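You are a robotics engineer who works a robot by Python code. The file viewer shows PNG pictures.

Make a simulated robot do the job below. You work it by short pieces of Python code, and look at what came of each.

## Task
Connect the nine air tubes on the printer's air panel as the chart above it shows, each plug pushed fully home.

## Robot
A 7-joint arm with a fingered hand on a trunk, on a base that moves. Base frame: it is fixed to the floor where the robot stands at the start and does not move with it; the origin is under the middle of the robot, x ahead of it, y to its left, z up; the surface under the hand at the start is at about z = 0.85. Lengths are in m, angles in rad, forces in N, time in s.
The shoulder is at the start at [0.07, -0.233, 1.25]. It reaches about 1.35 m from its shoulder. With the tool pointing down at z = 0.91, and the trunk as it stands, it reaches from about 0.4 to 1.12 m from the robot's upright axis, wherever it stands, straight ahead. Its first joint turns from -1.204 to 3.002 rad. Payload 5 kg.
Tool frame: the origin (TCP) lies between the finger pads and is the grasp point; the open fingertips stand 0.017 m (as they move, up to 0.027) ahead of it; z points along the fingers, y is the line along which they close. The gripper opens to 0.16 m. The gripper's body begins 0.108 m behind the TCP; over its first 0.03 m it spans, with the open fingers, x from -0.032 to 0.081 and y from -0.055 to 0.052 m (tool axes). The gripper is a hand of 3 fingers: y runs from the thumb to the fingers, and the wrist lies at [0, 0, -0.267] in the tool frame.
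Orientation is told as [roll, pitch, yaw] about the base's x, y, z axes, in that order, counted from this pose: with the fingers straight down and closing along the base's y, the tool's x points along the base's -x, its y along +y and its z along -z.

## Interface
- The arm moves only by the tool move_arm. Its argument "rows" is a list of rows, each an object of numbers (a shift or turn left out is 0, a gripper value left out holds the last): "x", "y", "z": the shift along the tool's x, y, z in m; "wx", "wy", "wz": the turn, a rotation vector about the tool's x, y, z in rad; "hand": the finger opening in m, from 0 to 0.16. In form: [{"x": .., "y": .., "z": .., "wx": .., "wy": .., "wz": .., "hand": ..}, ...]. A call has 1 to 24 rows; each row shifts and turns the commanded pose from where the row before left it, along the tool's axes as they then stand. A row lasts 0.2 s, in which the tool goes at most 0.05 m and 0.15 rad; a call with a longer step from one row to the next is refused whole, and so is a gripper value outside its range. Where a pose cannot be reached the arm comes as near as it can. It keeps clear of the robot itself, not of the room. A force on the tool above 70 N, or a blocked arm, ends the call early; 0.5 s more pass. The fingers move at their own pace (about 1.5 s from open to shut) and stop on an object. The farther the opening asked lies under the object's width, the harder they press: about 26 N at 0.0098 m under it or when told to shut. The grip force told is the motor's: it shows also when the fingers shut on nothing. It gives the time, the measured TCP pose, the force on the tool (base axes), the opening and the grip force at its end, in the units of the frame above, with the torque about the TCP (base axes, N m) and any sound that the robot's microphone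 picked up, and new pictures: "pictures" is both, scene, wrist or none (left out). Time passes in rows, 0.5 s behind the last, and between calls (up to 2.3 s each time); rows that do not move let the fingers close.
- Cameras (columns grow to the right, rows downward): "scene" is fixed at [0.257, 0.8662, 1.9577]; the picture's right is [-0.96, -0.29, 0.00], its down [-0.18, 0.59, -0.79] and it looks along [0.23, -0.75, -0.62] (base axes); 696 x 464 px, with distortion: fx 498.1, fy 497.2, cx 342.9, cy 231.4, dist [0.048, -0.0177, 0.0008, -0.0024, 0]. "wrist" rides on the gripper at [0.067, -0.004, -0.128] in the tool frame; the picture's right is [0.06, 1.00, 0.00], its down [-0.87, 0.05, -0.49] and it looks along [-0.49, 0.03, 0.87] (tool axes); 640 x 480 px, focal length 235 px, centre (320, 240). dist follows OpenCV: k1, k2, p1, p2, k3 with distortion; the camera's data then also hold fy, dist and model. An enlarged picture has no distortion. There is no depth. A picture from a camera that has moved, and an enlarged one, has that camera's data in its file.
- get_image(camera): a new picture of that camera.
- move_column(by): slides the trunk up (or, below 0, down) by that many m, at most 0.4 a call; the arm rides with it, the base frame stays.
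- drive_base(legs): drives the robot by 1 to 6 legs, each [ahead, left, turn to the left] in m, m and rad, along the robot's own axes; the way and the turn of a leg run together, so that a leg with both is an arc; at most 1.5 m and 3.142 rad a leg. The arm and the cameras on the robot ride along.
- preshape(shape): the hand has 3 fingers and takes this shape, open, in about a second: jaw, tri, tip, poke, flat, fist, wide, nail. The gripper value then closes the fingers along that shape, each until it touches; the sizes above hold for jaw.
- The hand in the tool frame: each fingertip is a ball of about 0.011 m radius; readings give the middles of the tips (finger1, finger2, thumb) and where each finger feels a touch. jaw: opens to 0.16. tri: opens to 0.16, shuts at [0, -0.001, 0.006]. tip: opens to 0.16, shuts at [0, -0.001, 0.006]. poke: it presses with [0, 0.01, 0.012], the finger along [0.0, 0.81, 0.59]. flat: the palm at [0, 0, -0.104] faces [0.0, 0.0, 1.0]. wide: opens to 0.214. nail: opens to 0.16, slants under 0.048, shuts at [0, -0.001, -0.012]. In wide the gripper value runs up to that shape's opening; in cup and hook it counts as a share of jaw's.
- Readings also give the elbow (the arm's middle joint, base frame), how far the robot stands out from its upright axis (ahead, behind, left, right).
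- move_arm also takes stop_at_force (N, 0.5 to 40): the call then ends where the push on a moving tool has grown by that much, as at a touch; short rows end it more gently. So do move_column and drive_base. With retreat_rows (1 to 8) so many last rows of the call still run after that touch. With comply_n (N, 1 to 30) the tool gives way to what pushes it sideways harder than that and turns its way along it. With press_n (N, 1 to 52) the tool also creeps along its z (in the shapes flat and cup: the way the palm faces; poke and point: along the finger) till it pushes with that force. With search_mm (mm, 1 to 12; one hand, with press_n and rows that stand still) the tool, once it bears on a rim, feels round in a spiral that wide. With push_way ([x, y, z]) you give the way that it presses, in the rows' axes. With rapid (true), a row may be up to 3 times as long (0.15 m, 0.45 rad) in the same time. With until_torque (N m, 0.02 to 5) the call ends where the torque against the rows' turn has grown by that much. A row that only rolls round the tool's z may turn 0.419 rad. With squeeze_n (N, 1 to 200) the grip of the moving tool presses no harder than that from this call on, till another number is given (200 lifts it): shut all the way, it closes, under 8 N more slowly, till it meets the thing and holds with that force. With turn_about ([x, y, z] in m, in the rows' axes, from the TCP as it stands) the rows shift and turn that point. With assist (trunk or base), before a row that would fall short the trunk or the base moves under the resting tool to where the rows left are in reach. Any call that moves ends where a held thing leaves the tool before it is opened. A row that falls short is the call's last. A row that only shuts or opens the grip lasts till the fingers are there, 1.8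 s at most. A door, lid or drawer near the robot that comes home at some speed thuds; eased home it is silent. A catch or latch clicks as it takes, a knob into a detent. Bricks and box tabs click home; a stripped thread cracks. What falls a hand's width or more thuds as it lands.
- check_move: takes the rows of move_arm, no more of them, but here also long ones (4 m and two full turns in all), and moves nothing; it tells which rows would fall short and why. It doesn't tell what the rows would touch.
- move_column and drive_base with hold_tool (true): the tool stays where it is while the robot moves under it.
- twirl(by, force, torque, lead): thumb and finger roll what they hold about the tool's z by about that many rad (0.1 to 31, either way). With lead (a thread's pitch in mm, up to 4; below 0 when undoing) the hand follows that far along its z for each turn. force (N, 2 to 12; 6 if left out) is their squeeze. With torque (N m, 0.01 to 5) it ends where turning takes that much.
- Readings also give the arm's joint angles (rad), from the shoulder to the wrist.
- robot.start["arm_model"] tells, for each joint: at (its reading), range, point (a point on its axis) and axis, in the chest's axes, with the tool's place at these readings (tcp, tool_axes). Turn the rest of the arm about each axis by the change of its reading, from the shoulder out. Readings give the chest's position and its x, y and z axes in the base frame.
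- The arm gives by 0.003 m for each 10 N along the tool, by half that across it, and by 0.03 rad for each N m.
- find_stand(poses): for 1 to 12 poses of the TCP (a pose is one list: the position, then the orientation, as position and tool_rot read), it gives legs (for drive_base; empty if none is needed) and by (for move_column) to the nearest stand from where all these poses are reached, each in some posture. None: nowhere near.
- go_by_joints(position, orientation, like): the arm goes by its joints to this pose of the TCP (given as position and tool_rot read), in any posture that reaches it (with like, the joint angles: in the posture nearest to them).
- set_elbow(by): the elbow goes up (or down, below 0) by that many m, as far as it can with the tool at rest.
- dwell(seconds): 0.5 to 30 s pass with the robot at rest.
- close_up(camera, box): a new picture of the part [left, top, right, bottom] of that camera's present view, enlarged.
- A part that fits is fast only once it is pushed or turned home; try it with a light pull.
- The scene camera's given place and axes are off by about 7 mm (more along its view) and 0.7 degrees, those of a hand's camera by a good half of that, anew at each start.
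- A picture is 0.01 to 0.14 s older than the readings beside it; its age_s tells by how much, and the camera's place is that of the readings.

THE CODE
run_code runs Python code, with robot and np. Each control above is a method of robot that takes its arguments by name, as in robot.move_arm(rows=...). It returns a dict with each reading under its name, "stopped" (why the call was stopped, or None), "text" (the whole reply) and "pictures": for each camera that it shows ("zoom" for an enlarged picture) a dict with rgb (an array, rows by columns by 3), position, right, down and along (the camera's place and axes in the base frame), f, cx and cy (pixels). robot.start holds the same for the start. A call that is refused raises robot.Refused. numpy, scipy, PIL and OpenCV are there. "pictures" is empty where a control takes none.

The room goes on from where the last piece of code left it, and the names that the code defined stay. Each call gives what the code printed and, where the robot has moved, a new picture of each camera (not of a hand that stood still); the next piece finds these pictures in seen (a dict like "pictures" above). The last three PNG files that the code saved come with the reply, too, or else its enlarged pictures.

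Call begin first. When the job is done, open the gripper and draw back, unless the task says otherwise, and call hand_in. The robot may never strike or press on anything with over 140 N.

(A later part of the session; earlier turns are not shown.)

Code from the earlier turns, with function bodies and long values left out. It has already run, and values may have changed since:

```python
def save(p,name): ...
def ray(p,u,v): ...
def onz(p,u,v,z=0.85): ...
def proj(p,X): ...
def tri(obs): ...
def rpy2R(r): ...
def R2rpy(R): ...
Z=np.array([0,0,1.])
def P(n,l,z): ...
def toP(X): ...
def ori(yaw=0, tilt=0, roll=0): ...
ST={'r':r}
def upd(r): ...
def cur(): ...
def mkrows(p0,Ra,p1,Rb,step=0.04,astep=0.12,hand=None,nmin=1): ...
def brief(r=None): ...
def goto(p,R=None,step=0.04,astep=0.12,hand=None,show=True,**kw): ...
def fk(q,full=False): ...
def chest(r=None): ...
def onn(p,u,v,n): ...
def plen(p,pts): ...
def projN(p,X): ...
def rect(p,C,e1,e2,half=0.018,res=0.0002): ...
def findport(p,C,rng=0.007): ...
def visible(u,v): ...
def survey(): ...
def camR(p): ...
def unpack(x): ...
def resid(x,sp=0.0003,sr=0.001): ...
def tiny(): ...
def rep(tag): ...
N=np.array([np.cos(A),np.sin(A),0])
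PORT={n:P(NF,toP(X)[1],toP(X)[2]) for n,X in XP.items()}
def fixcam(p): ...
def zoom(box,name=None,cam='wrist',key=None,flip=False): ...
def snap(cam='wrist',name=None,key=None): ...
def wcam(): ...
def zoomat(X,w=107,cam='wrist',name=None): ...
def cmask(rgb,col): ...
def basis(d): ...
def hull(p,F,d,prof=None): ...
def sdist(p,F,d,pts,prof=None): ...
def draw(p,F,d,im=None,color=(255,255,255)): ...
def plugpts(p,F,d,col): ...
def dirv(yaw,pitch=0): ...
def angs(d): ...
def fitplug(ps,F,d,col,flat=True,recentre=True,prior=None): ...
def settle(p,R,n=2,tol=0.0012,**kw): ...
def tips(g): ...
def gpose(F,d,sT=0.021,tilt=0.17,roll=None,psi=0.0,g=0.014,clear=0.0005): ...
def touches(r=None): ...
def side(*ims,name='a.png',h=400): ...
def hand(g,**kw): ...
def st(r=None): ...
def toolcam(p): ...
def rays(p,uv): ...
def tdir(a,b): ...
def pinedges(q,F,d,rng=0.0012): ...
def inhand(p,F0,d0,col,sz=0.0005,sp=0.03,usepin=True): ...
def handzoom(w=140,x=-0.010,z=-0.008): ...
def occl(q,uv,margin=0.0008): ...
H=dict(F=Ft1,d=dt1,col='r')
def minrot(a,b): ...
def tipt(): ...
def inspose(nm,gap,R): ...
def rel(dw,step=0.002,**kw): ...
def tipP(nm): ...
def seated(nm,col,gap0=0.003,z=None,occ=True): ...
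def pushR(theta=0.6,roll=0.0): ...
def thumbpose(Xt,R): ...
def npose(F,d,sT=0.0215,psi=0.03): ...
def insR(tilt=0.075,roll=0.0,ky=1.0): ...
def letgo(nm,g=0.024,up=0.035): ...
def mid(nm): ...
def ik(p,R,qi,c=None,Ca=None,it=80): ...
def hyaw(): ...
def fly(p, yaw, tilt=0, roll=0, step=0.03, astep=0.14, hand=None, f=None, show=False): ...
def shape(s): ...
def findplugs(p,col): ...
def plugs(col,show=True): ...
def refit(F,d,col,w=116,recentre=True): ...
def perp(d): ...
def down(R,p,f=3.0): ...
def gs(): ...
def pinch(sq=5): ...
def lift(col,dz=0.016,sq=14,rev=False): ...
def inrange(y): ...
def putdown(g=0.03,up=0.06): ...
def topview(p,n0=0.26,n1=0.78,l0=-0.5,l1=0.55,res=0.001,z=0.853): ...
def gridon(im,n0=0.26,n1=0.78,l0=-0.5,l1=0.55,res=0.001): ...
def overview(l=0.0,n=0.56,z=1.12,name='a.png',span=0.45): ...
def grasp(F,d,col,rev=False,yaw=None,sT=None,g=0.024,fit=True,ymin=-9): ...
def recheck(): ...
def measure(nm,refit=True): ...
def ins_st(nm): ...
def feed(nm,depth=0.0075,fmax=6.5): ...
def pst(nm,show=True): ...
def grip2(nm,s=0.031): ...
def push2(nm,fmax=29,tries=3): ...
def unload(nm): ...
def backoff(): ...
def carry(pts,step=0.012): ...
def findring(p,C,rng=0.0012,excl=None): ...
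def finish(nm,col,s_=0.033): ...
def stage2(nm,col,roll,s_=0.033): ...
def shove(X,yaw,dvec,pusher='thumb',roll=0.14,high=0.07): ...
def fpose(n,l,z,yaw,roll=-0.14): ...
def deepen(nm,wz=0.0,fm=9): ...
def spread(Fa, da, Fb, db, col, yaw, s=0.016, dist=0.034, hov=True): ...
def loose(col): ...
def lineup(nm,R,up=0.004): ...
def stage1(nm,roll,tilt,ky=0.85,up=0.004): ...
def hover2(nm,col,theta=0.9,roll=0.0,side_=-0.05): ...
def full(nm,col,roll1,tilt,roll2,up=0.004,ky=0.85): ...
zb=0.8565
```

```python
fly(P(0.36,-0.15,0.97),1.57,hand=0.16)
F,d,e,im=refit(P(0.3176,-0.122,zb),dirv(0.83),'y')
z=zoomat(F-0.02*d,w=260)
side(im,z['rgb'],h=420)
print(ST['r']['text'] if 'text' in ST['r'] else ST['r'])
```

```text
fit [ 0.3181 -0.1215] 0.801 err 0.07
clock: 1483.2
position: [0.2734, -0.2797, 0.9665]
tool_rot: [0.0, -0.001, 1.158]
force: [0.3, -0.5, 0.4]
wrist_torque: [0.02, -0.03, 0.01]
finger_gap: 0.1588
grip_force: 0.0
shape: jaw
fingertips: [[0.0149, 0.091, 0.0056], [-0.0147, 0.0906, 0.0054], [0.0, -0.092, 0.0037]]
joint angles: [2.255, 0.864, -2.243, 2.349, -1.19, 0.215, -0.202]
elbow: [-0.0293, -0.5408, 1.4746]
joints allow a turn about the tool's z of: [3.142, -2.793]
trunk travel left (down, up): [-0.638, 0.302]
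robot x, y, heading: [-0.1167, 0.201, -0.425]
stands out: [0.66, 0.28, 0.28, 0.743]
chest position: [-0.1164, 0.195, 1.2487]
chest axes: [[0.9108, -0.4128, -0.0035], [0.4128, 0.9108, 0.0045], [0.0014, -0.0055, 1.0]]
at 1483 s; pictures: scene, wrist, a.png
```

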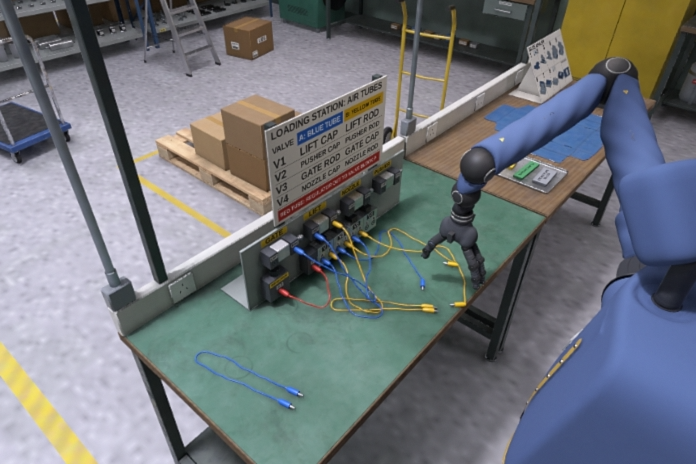

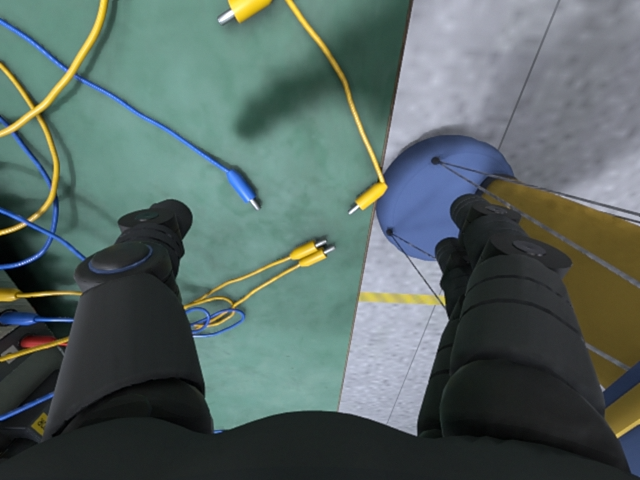

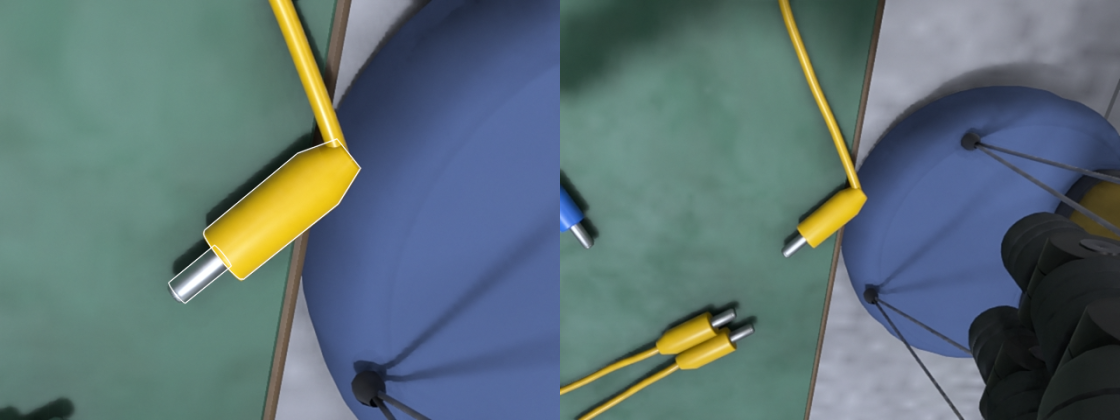

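```python
def sweep(X,yaw,dvec,pusher='fingers',roll=0.14,high=0.06,zt=0.8632,f=4):
    shape('jaw')
    if ST['r']['finger_gap']<0.15: hand(0.16)
    roll=roll if pusher=='thumb' else -roll;R=ori(yaw,0,roll);t=np.array([0,-0.092,0.005]) if pusher=='thumb' else np.array([0,0.091,0.006])
    X=X.copy();X[2]=zt;p=X-R@t
    if not fly(p+high*Z,yaw,0,roll): return False
    r=goto(p+0.015*Z,R,step=0.012,show=False,stop_at_force=3)
    if r['stopped']: print('blocked',touches());rel(0.02*Z,step=0.01);return False
    r=goto(p,R,step=0.003,show=False,stop_at_force=3);settle(p,R,tol=0.0006,stop_at_force=3)
    tp,tR=cur();print('tip',np.round(toP(tp+tR@t),4))
    r=rel(dvec,step=0.004,stop_at_force=f)
    tp,tR=cur();print('tip',np.round(toP(tp+tR@t),4),r['stopped'])
    rel(-0.003*dvec/np.linalg.norm(dvec)+0.002*Z);rel(0.05*Z,step=0.012);return True
sweep(P(0.268,-0.143,0),1.57,0.068*N)
fly(P(0.36,-0.15,0.95),1.57)
z=zoomat(P(0.355,-0.14,zb),w=260);side(z['rgb'],h=420)
loose('y')
```

```text
tip [ 0.2683 -0.1426  0.8632]
tip [ 0.336  -0.1442  0.8653] None
y [ 0.3604 -0.1214] 0.85 436
y [ 0.3587 -0.0528] -3.11 730
at 1496 s; pictures: scene, wrist, a.png
```

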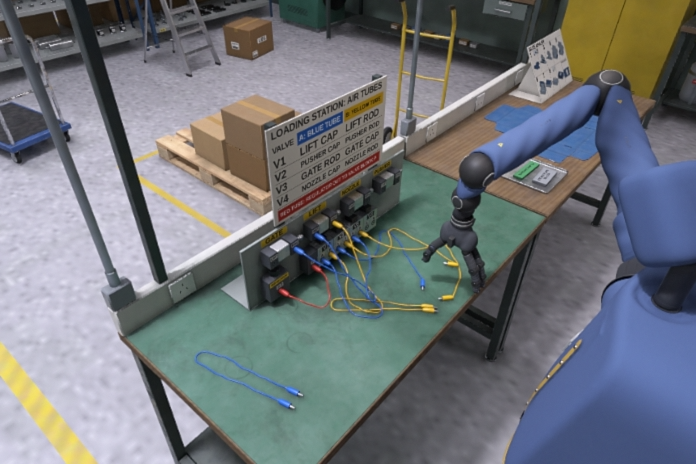

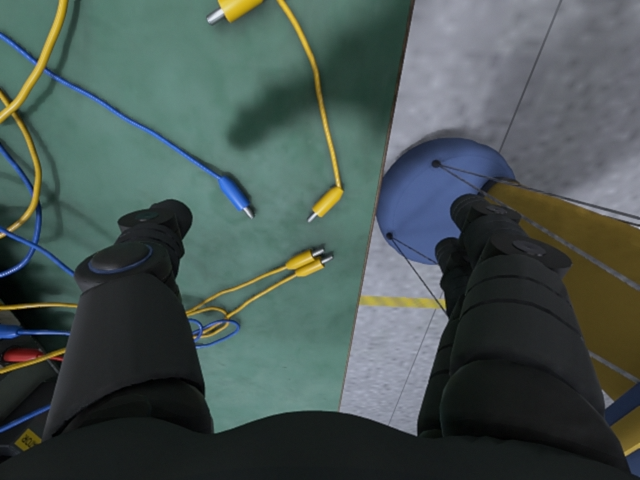

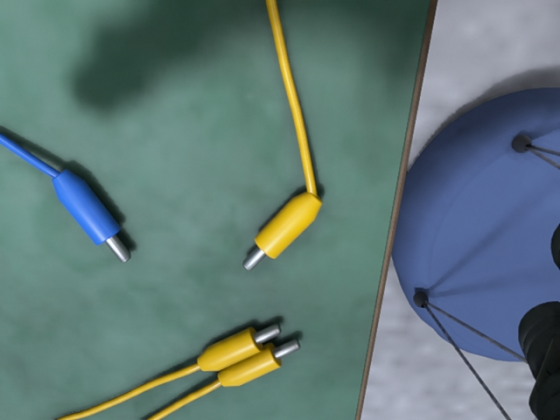

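```python
F,d,e,im=refit(P(0.3604,-0.1214,zb),dirv(0.85),'y')
ok,ims=grasp(F,d,'y',sT=0.0205);print(ok);side(*ims,h=320)
```

```text
fit [ 0.3602 -0.1209] 0.877 err 0.09
fit [ 0.3604 -0.1201] 0.882 err 0.08
down z 0.8495 off [-2.3 -0.1] F 3.8 [[16, 18, -1], None, [0, -22, -1]]
gap 0.0087 grip 4.7 F [-0.7  0.3  1.3] [[12, 4, -9], [-15, 9, -7], [0, -7, -10]] 
gap 0.0063 grip 14.7 F [-0.2 -0.4  0.4] [[12, 4, -9], [-16, 6, -10], [0, -7, -10]] 
inhand [-20.8  -0.8  -8.6] [-0.999 -0.044 -0.024] 0.14
True
at 1510 s; pictures: scene, wrist, a.png
```

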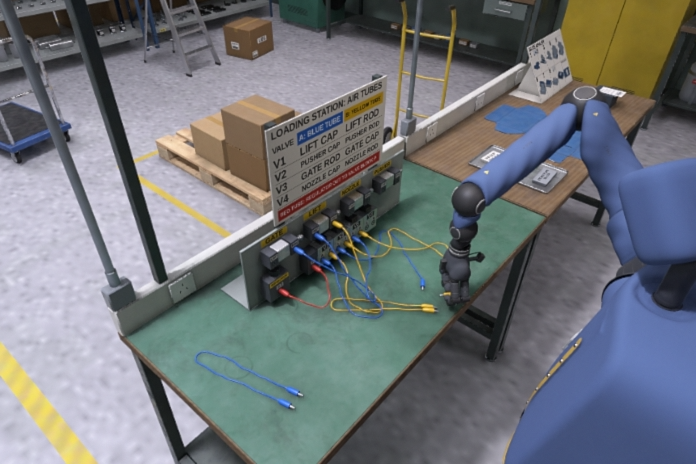

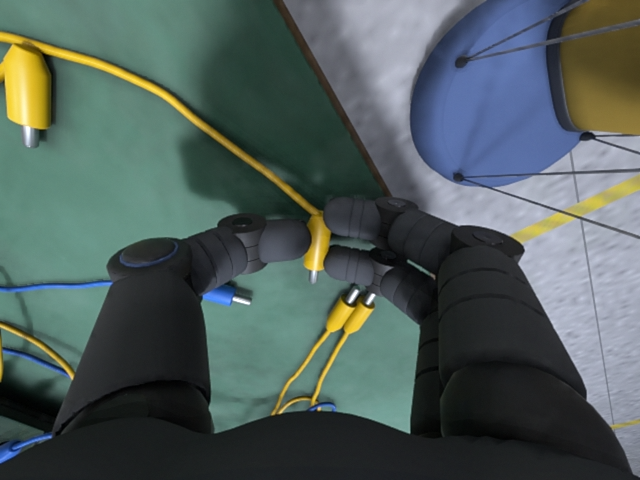

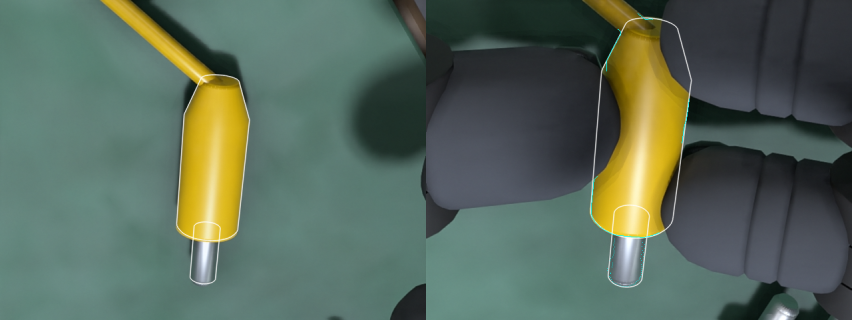

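```python
H['side']=0.04
ok=carry([(0.36,-0.13,0.93,0.95),(0.42,-0.02,1.02,1.0),(0.47,0.13,1.05,0.8),(0.53,0.215,1.04,0.35),(0.60,0.2236,1.015,0.0)])
print(ok)
side(recheck(),zoomat(P(0.58,0.03,0.95),w=260,cam='scene')['rgb'],h=420)
```

```text
gap 0.0057 grip 9.8 F [-0.   0.3 -0.8] [[12, 4, -9], [-15, 6, -9], [0, -6, -9]] 
True
inhand [-21.5  -0.9  -7.8] [-0.998 -0.052 -0.04 ] 0.17
at 1535 s; pictures: scene, wrist, a.png
```

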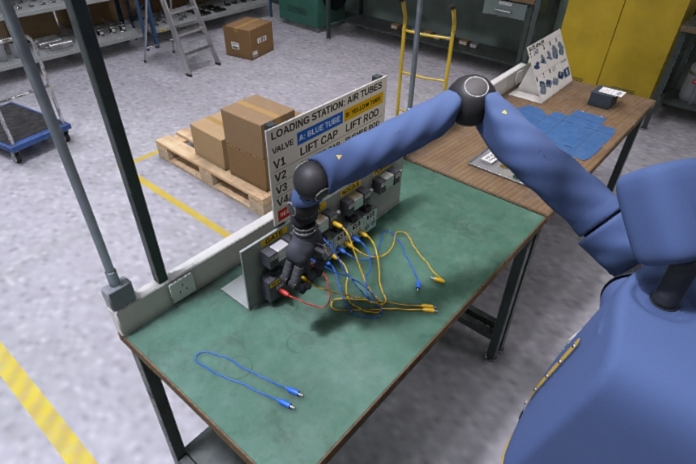

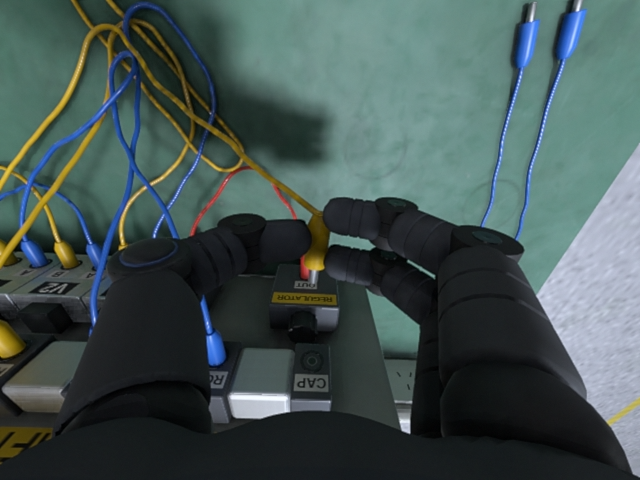

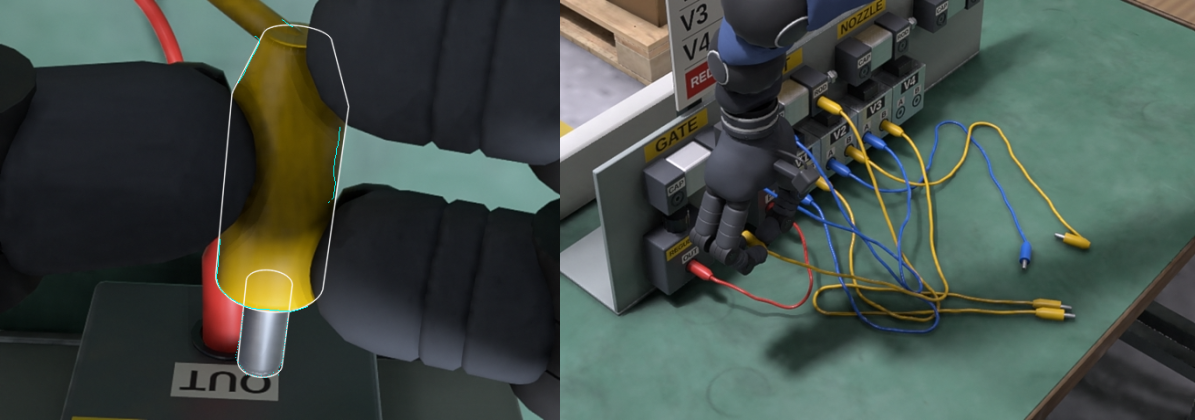

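```python
print(full('GC','y',0.0,0.01,0.0,ky=0.9))
```

```text
inhand [-22.   -0.9  -7.1] [-0.997 -0.051 -0.054] 0.16
score 12.1 img [11.   0.3 -2.1] abs [11.  -0.8 -1.2] dir [ 0.997 -0.009  0.075] tip shift [ 0.3 -0.9 -0.2]
score 10.5 img [ 9.8  1.7 -2. ] abs [ 9.8  1.8 -1.2] dir [ 0.997 -0.01   0.077] tip shift [ 0.3 -0.9 -0.3]
score 10.4 img [ 8.3 -0.5  0.1] abs [ 8.3 -0.9  0.8] dir [ 0.997 -0.004  0.072] tip shift [ 0.1 -0.9 -0.1]
tip-port [-1.8 -0.2 -0.4] F [ 0.1  0.3 -0.3] T [ 0.02  0.02 -0.04] grip 9.9  
tip-port [ 1.   0.8 -0.8] F [-0.4 -0.4 -0.3] T [ 0.01 -0.03 -0.01] grip 10.0  
tip-port [ 4.1 -0.9 -0.6] F [-2.6  0.8  0.1] T [-0.02 -0.02  0.02] grip 11.3  
tip-port [ 7.2 -0.4  1.1] F [-3.1  0.7 -1. ] T [-0.01 -0.02  0.01] grip 13.9  
tip-port [ 6.9 -0.5  0.1] F [-4.6  0.3 -0.3] T [-0.01 -0.04  0.01] grip 13.6  
tip-port [ 8.  -0.2  0.9] F [-7.9  1.   0.9] T [ 0.02 -0.05  0.03] grip 13.9  
tip-port [ 8.3 -0.1  1. ] F [ 0.2 -0.7 -0.8] T [-0.04 -0.01 -0.01] grip 0.0  
GC gap mm 7.14 yaw,pitch [-0.005  0.061] ring off [0. 0. 0.] ring score 3.9 n 390
gap 0.0 grip 5.0 F [-0.1 -0.3 -0.2] [None, [-14, 3, 8], [-8, -5, 6]] 
mid [-37.1   2.1  -3. ] F [-0.1 -0.3 -0.2] grip 5.0  
mid [-38.1   1.3  -0.6] F [1.9 0.7 0.1] grip 26.4  
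mid [-32.    1.3  -0.3] F [-9.6  2.9 -0.5] grip 26.2 snap 
snap after 4 steps, before: mid [-35.8   0.9   0.9] F [-10.1   2.    0.3] grip 25.5  
GC snap True
True
at 1584 s; pictures: scene, wrist, a.png, b.png
```

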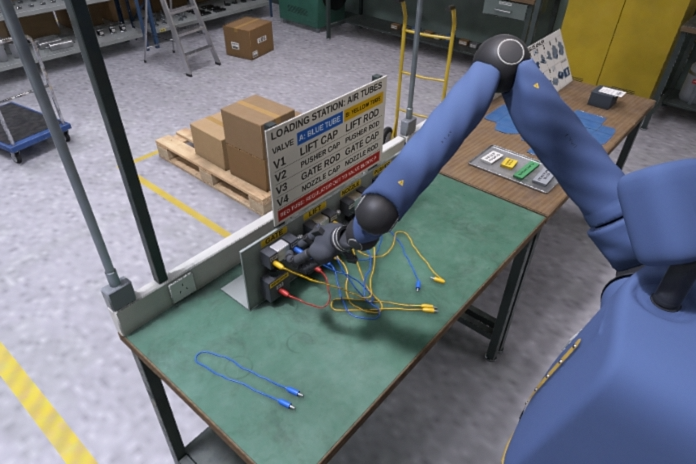

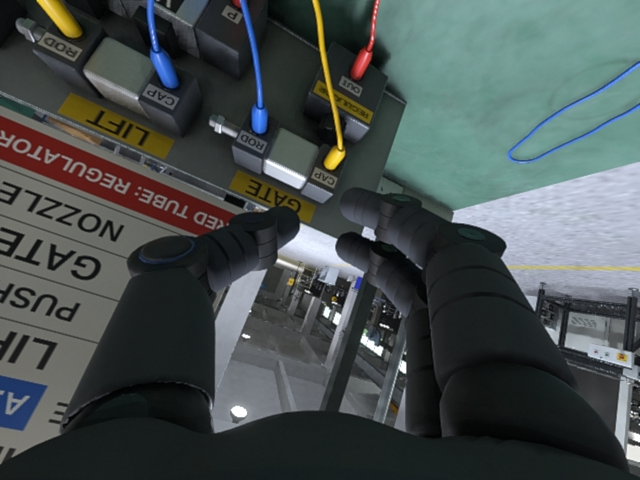

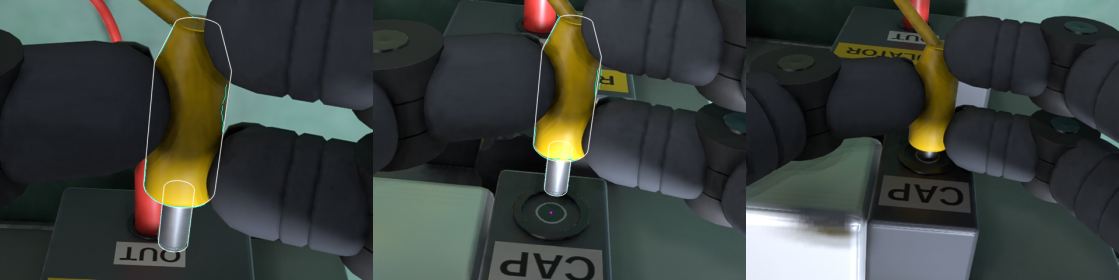

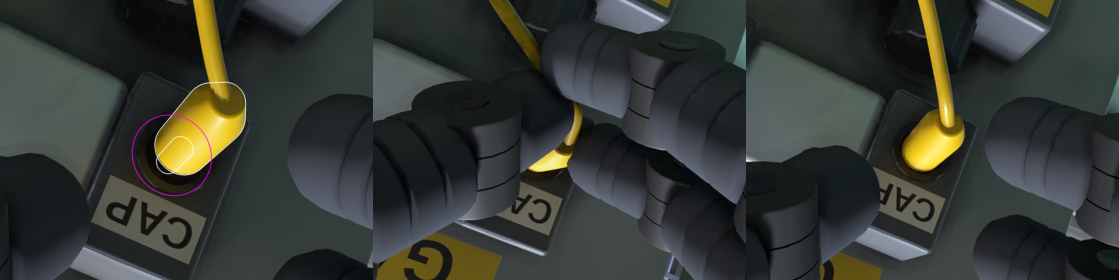

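```python
H['side']=-0.05
tp,tR=cur();rel(-0.06*N+0.03*Z,step=0.015,stop_at_force=4)
overview(-0.08,n=0.52,z=1.15,name='a.png')
loose('y');loose('b')
overview(0.33,n=0.52,z=1.15,name='b.png')
loose('b')
```

```text
y [ 0.357  -0.0586] -2.8 941
y [ 0.3961 -0.1848] -2.89 457
b [ 0.4431 -0.1053] 2.09 498
b [0.4538 0.4442] -2.61 575
b [0.4633 0.4072] -2.61 541
b [ 0.4428 -0.1077] 2.06 544
b [0.449  0.4473] -2.89 492
b [0.4579 0.4092] -2.88 448
at 1594 s; pictures: scene, wrist, a.png, b.png
```

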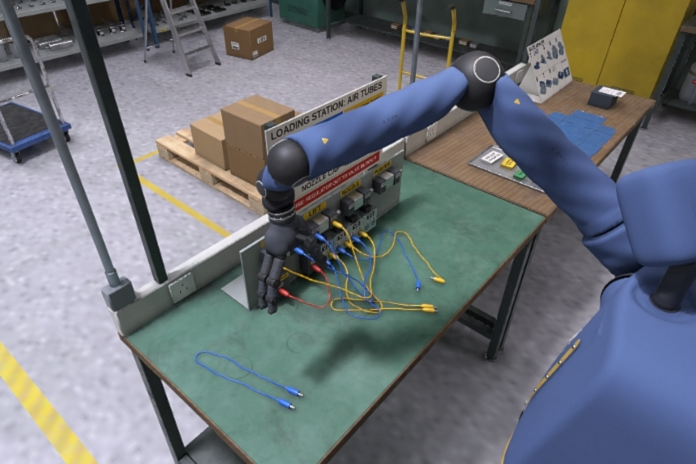

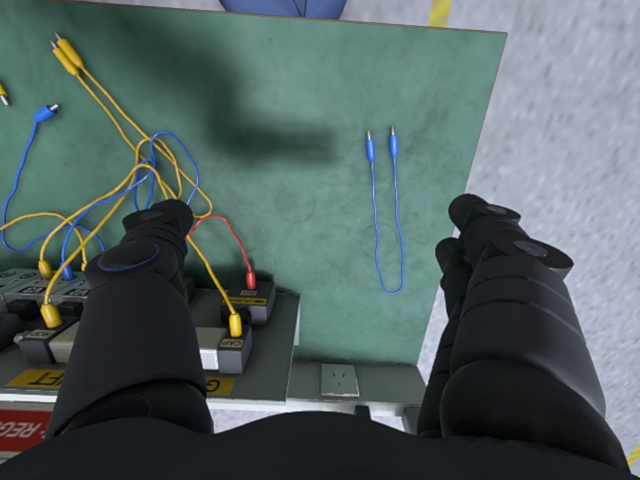

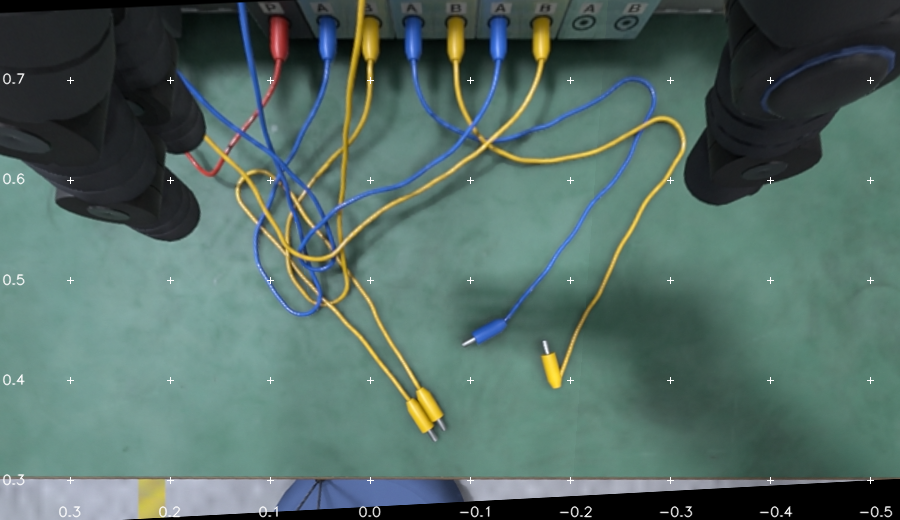

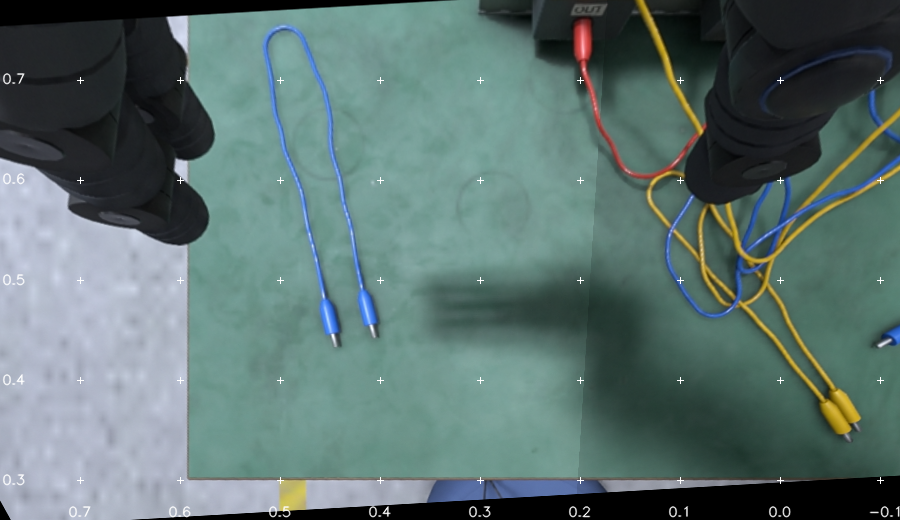

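```python
fly(P(0.42,-0.17,0.97),1.57,hand=0.16)
Fy,dy,e,im=refit(P(0.428,-0.177,zb),dirv(0.25),'y')
Fbl,dbl,e,im2=refit(P(0.443,-0.105,zb),dirv(2.09),'b')
z=zoomat(Fy-0.01*dy,w=260)
side(im,im2,z['rgb'],h=360)
```

```text
fit [ 0.4253 -0.1775] 0.263 err 0.09
fit [ 0.4403 -0.1056] 2.085 err 0.12
at 1598 s; pictures: scene, wrist, a.png
```

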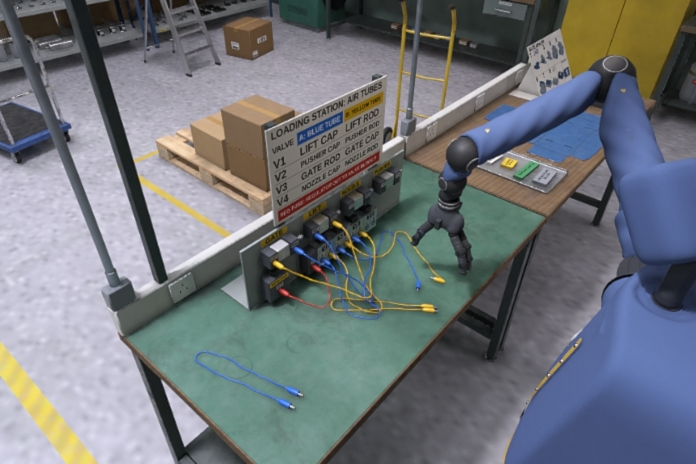

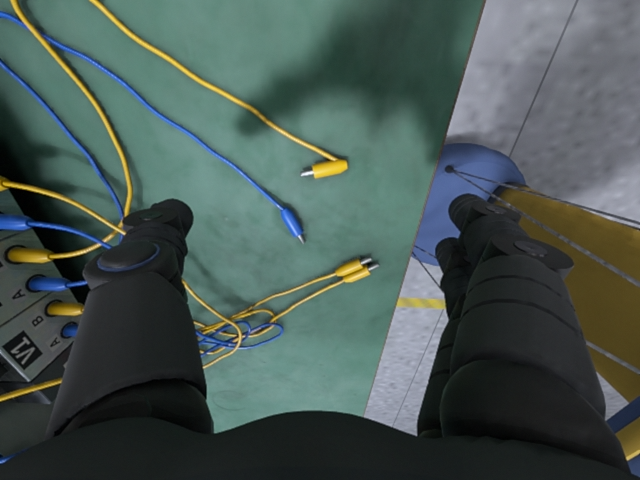

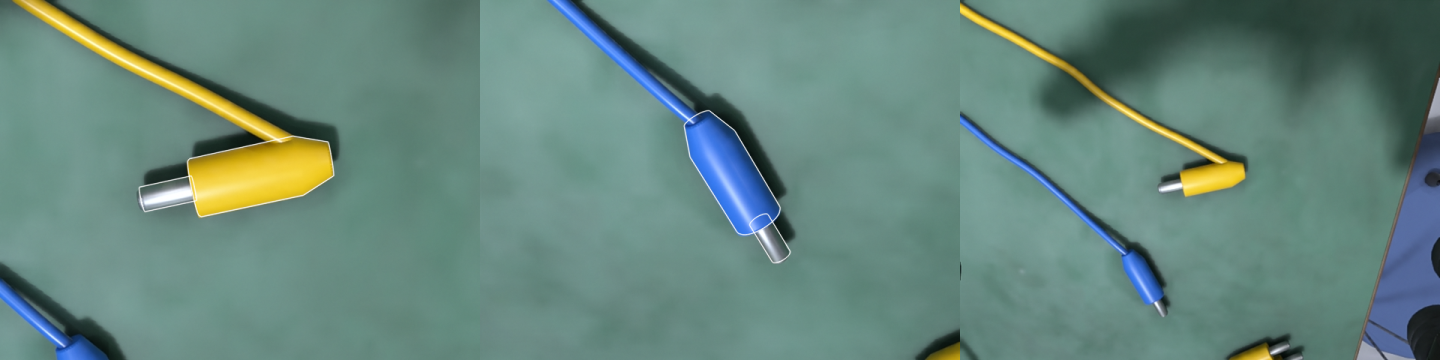

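```python
def sweep_path(pts,yaw,pusher='thumb',roll=0.14,high=0.06,zt=0.8625,f=4,step=0.004):
    shape('jaw')
    if ST['r']['finger_gap']<0.15: hand(0.16)
    roll=roll if pusher=='thumb' else -roll;R=ori(yaw,0,roll);t=np.array([0,-0.092,0.005]) if pusher=='thumb' else np.array([0,0.091,0.006])
    pts=[np.array([X[0],X[1],zt]) for X in pts];p=pts[0]-R@t
    if not fly(p+high*Z,yaw,0,roll): return False
    r=goto(p+0.018*Z,R,step=0.012,show=False,stop_at_force=3)
    if r['stopped']: print('blocked',touches());rel(0.02*Z,step=0.01);return False
    settle(p+0.018*Z,R,tol=0.0008,stop_at_force=3)
    r=goto(p-0.004*Z,R,step=0.002,stop_at_force=2.5,show=False);tp,tR=cur();X=tp+tR@t;print('tip',np.round(toP(X),4))
    if X[2]>0.8675: rel(0.04*Z,step=0.01);return False
    rel(0.0012*Z)
    rows=[]
    for a,b in zip(pts[:-1],pts[1:]):
        n=max(1,int(np.ceil(np.linalg.norm(b-a)/step)));v=R.T@(b-a)/n;rows+=[dict(x=v[0],y=v[1],z=v[2])]*n
    for i in range(0,len(rows),24):
        r=upd(robot.move_arm(rows=rows[i:i+24],stop_at_force=f))
        if r['stopped']: print(r['stopped']);break
    tp,tR=cur();print('tip',np.round(toP(tp+tR@t),4))
    u=pts[-1]-pts[-2];rel(-0.003*u/np.linalg.norm(u)+0.002*Z);rel(0.05*Z,step=0.012);return True
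root=Fy-0.034*dy;y0=angs(dy)[0]
pts=[root+r_*dirv(y0+a_) for r_,a_ in [(0.0445,-0.38),(0.043,-0.1),(0.042,0.2),(0.041,0.5),(0.040,0.8),(0.040,1.1),(0.040,1.4)]]
print(np.round([toP(p)[:2] for p in pts],3))
sweep_path(pts,1.57)
fly(P(0.40,-0.17,0.97),1.57)
z=zoomat(root,w=260);side(z['rgb'],h=420);loose('y');loose('b')
```

```text
[[ 0.437 -0.192]
 [ 0.435 -0.179]
 [ 0.43  -0.168]
 [ 0.422 -0.158]
 [ 0.412 -0.151]
 [ 0.401 -0.147]
 [ 0.389 -0.147]]
tip [ 0.4369 -0.1908  0.8598]
tip [ 0.3875 -0.1464  0.8616]
y [ 0.3871 -0.0486] 0.29 938
y [ 0.3973 -0.1631] 0.9 447
b [ 0.4354 -0.1075] 2.07 539
b [0.5804 0.097 ] -0.13 427
b [ 0.6957 -0.0884] 2.85 494
at 1614 s; pictures: scene, wrist, a.png
```

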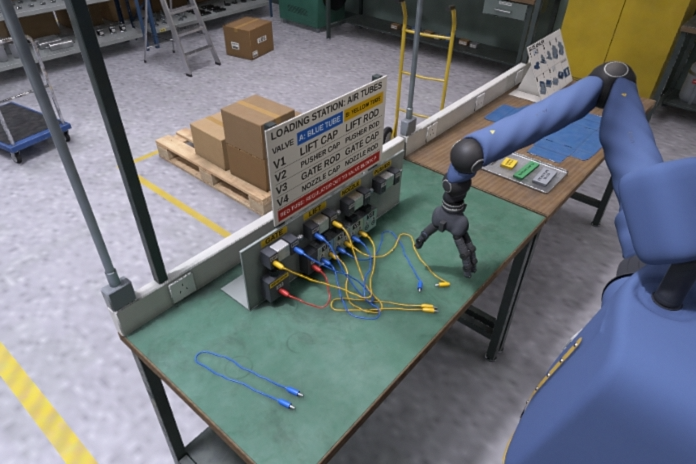

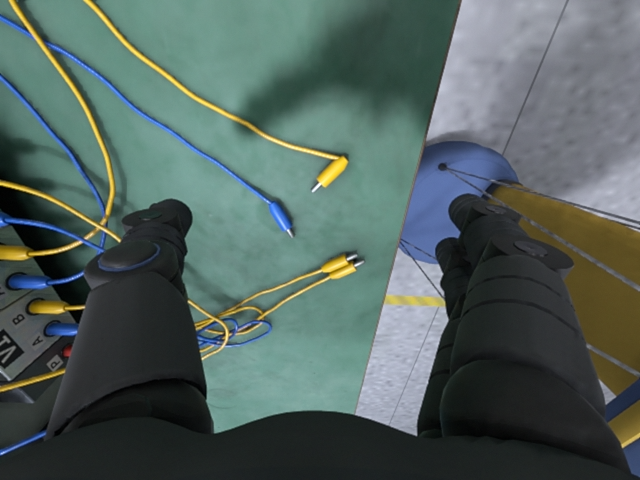

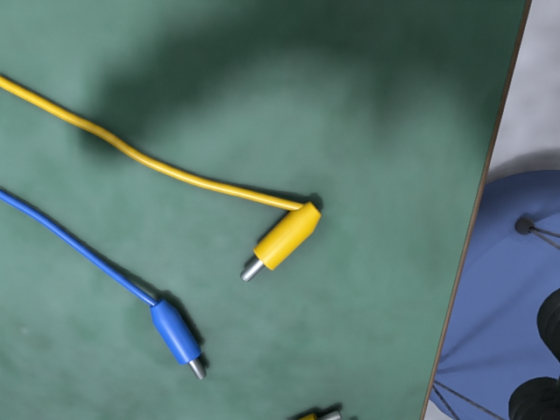

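```python
Fy,dy,e,im=refit(P(0.3973,-0.1631,zb),dirv(0.9),'y')
root=Fy-0.034*dy;y0=angs(dy)[0]
pts=[root+r_*dirv(y0+a_) for r_,a_ in [(0.040,-0.56),(0.037,-0.3),(0.036,0.0),(0.036,0.3),(0.036,0.6),(0.036,0.9),(0.036,1.15)]]
print(np.round([toP(p)[:2] for p in pts],3))
sweep_path(pts,1.57)
fly(P(0.39,-0.17,0.97),1.57)
z=zoomat(root,w=260);side(z['rgb'],h=420);loose('y');loose('b')
```

```text
fit [ 0.399  -0.1628] 0.834 err 0.1
[[ 0.415 -0.177]
 [ 0.408 -0.169]
 [ 0.4   -0.161]
 [ 0.391 -0.155]
 [ 0.381 -0.152]
 [ 0.37  -0.152]
 [ 0.362 -0.155]]
tip [ 0.4124 -0.1787  0.8614]
tip [ 0.3601 -0.1558  0.862 ]
y [ 0.356  -0.1506] 1.11 467
y [ 0.3872 -0.0447] 0.58 866
b [ 0.4138 -0.1197] 2.1 508
b [0.58   0.1012] -0.04 278
b [ 0.6929 -0.0835] 2.77 530
at 1630 s; pictures: scene, wrist, a.png
```

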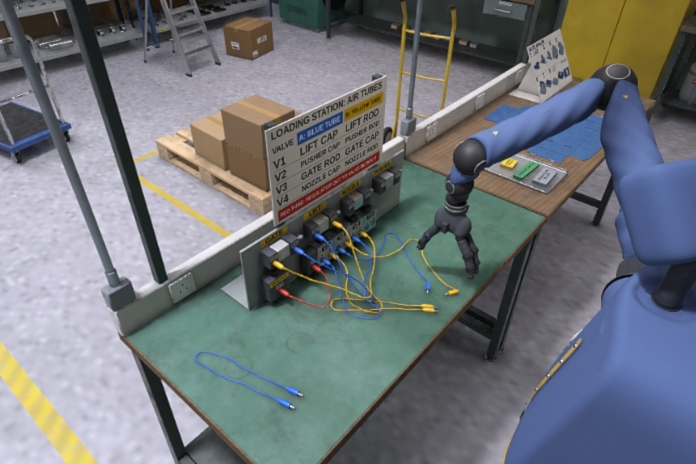

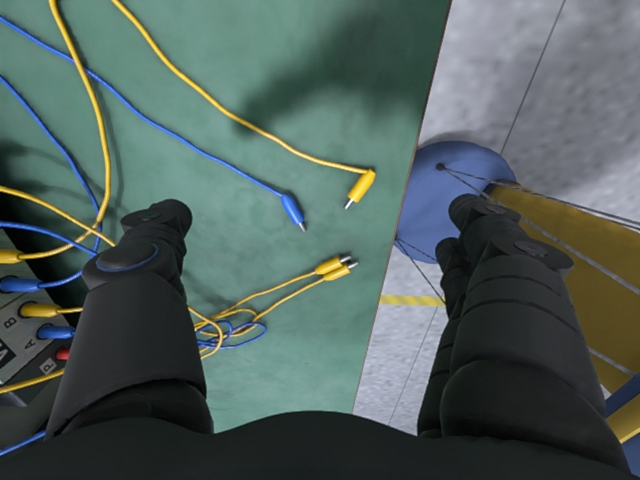

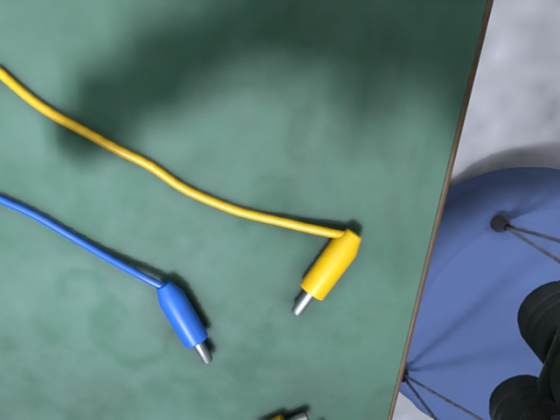

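```python
F,d,e,im=refit(P(0.356,-0.1506,zb),dirv(1.11),'y')
def grasp_front(F,d,col,sT=0.008,psi=-0.06):
    p,R=npose(F,d,sT=sT,psi=psi);shape('nail')
    fly(p+0.06*Z,inrange(angs(d)[0]+psi),hand=0.044)
    F,d,e,im=refit(F,d,col,recentre=False);p,R=npose(F,d,sT=sT,psi=psi);hand(0.024)
    if not down(R,p): return False,[im,handzoom(w=200)['rgb']]
    pinch(5);im2=lift(col,rev=True);t=ST['r'].get('touch',[None]*3)
    return sum(x is not None for x in t)>=2 and t[2] is not None,[im,im2]
ok,ims=grasp_front(F,d,'y');print(ok);side(*ims,h=360)
```

```text
fit [ 0.3571 -0.1497] 1.057 err 0.09
fit [ 0.3573 -0.1509] 1.055 err 0.13
down z 0.8484 off [-2.1 -1.3] F 1.8 [None, [-18, 18, -1], None]
gap 0.0076 grip 5.1 F [-0.1 -0.8  1.6] [[15, 7, -8], [-12, 9, -9], [2, -9, -9]] 
gap 0.0058 grip 14.2 F [ 0.3 -0.5 -0.3] [[14, 4, -11], [-12, 4, -10], [1, -7, -12]] 
True
at 1645 s; pictures: scene, wrist, a.png
```

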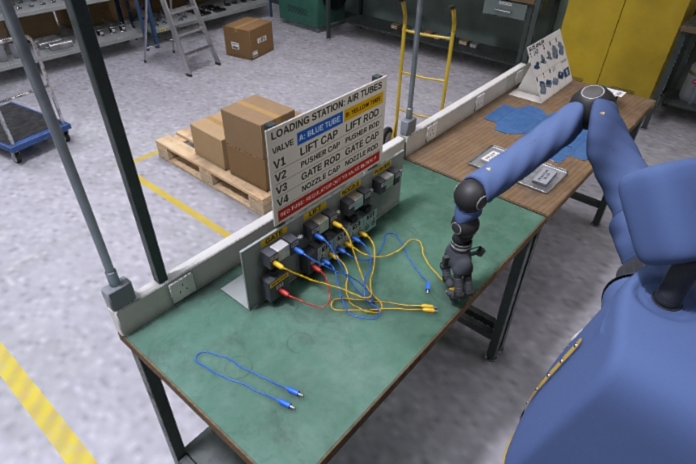

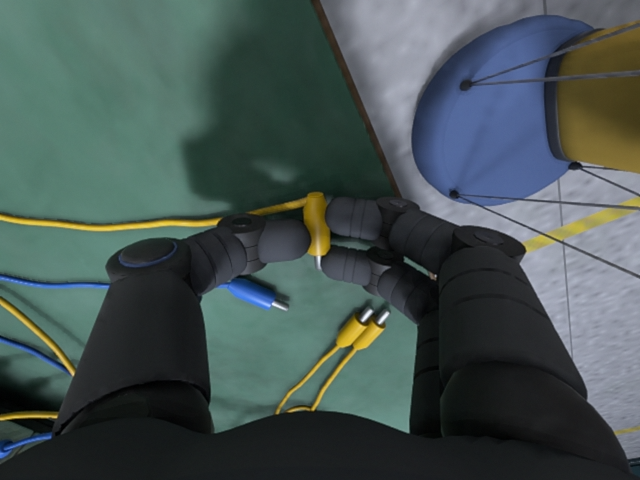

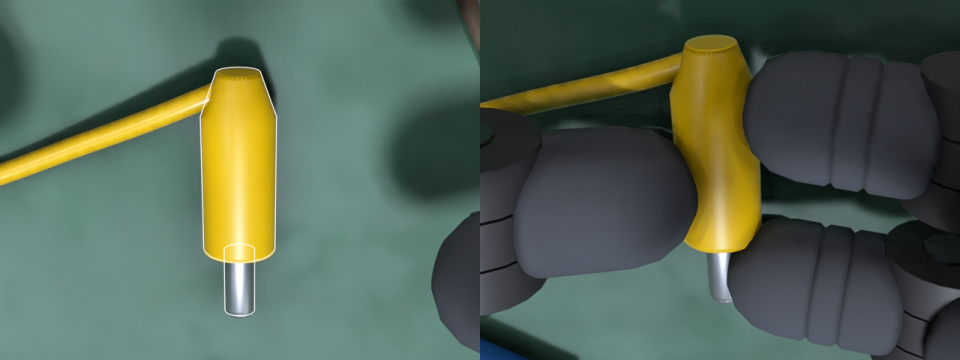

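```python
ok=carry([(0.37,-0.18,0.93,1.3),(0.43,-0.24,1.03,1.5),(0.50,-0.30,1.11,1.4)])
side(handzoom(w=300,x=0.01),zoomat(P(0.53,-0.25,0.98),w=200,cam='scene')['rgb'],h=400)
```

```text
gap 0.0058 grip 14.3 F [0.5 0.  0.3] [[14, 4, -10], [-12, 5, -10], [1, -7, -12]]
at 1659 s; pictures: scene, wrist, a.png
```

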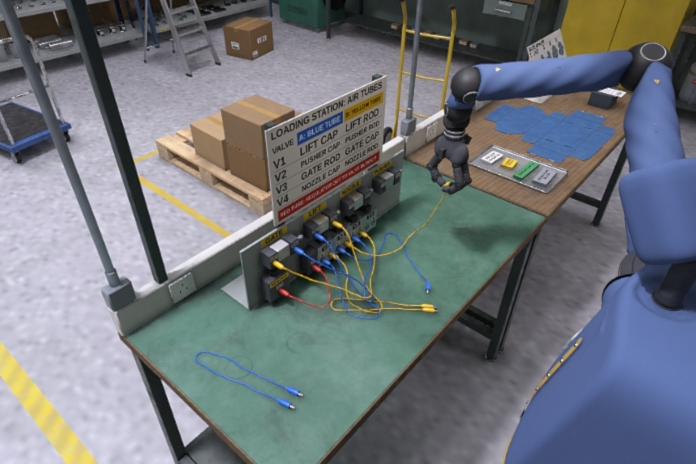

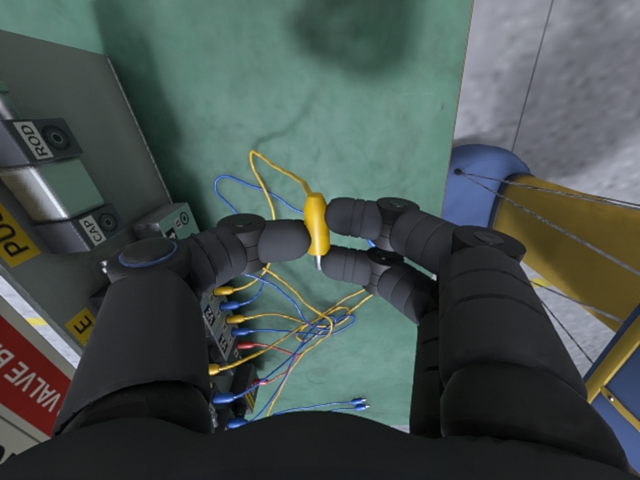

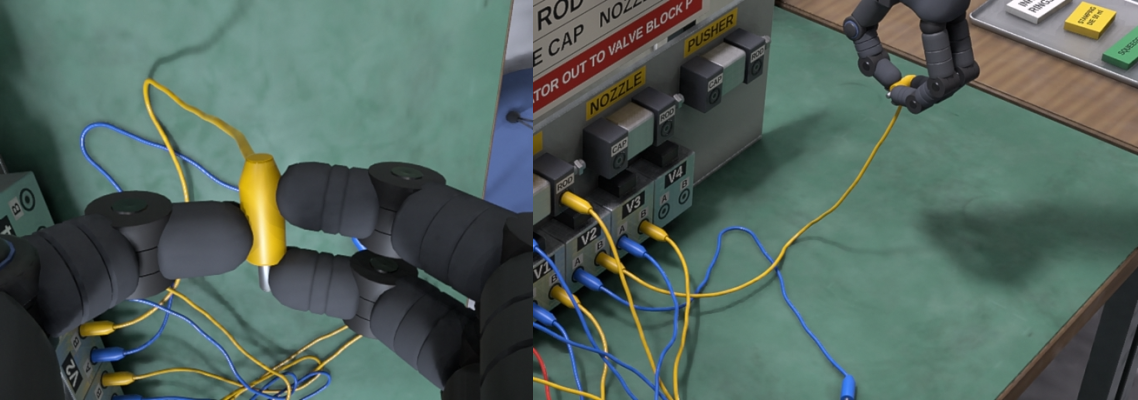

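```python
ok=carry([(0.50,-0.31,1.11,0.2),(0.50,-0.33,1.10,-1.0),(0.51,-0.45,1.0,-1.15),(0.545,-0.53,0.92,-1.2),(0.565,-0.56,0.872,-1.2)])
side(handzoom(w=300,x=0.01),zoomat(P(0.55,-0.4,0.88),w=200,cam='scene')['rgb'],h=400)
```

```text
gap 0.0045 grip 13.9 F [-0.6  0.5 -0.2] [[13, 4, -11], [-13, 6, -10], [1, -7, -11]]
at 1681 s; pictures: scene, wrist, a.png
```

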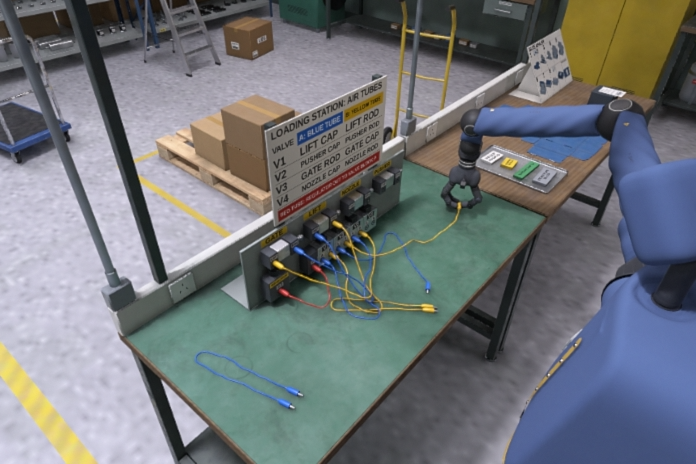

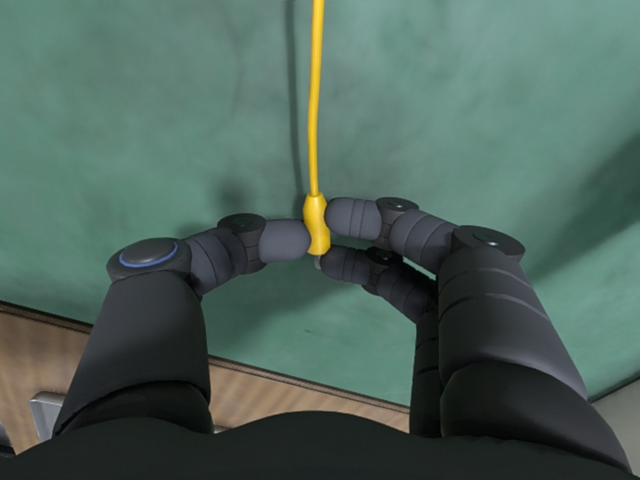

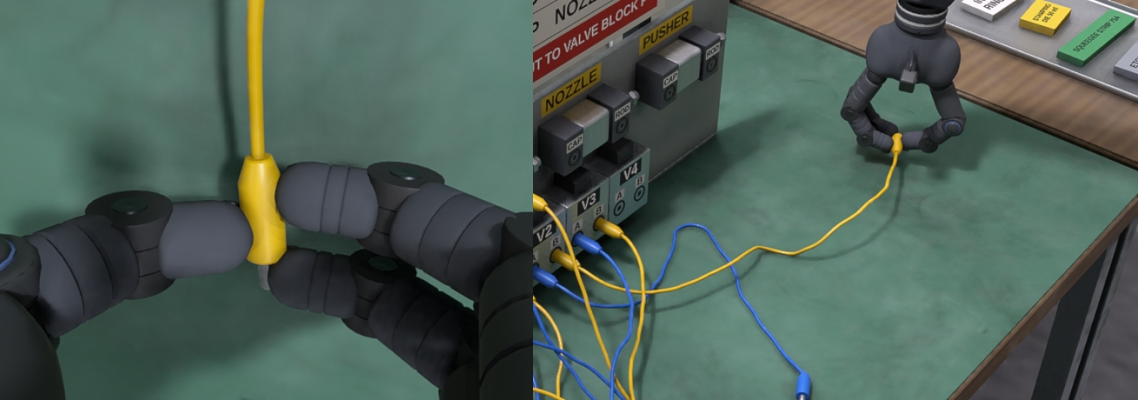

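```python
carry([(0.60,-0.555,0.862,-1.1)])
putdown()
shape('jaw')
fly(P(0.45,-0.3,1.0),0.5,hand=0.16)
fly(P(0.42,-0.14,0.96),2.1,hand=0.16)
loose('b')
F,d,e,im=refit(P(0.414,-0.12,zb),dirv(2.1),'b');side(im,h=300)
```

```text
gap 0.0045 grip 13.9 F [-0.1  0.3  0.4] [[15, 4, -10], [-13, 6, -11], [1, -6, -11]] 
put z 0.8491
b [ 0.4131 -0.1218] 2.1 500
fit [ 0.4131 -0.1211] 2.077 err 0.1
at 1695 s; pictures: scene, wrist, a.png
```

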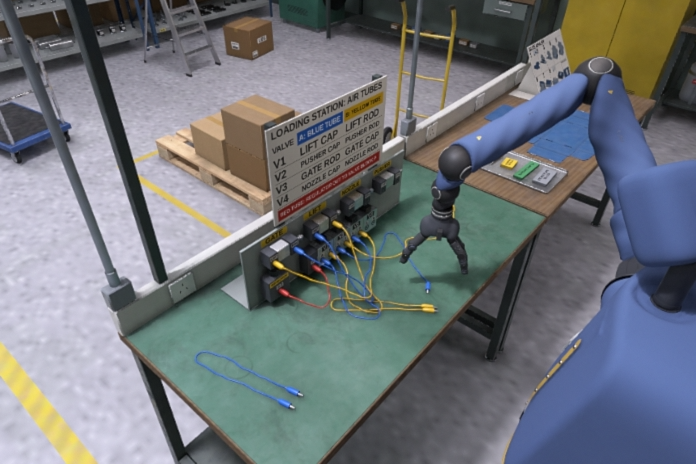

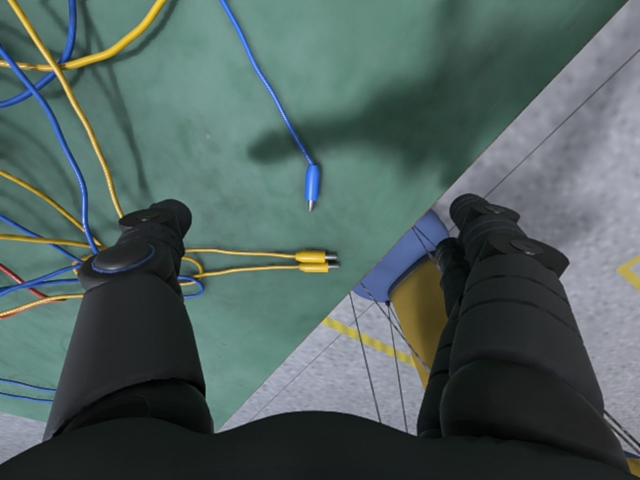

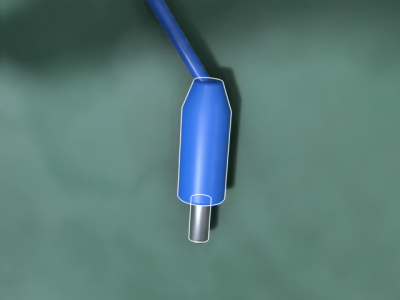

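```python
ok,ims=grasp(F,d,'b');print(ok)
if ok:
    ok=carry([(0.37,-0.16,0.89,2.4),(0.31,-0.22,0.95,2.7),(0.31,-0.30,1.04,2.7)])
side(ims[-1],zoomat(P(0.5,-0.25,0.92),w=220,cam='scene')['rgb'],h=400)
```

```text
fit [ 0.4134 -0.1198] 2.078 err 0.1
down z 0.8493 off [0.9 2. ] F 1.8 [None, [-17, 20, -1], [1, -24, 0]]
gap 0.01 grip 4.8 F [-1.  -0.1  1.1] [[14, 5, -10], [-15, 8, -7], [-1, -9, -8]] 
gap 0.0066 grip 14.1 F [-0.2 -0.3  0.7] [[14, 5, -9], [-15, 5, -10], [-1, -6, -9]] 
inhand [-19.7  -1.6  -9.1] [-0.997 -0.082 -0.014] 0.09
True
gap 0.0057 grip 13.9 F [-0.8 -0.1 -0.7] [[13, 5, -9], [-15, 4, -10], [0, -9, -9]]
at 1723 s; pictures: scene, wrist, a.png
```

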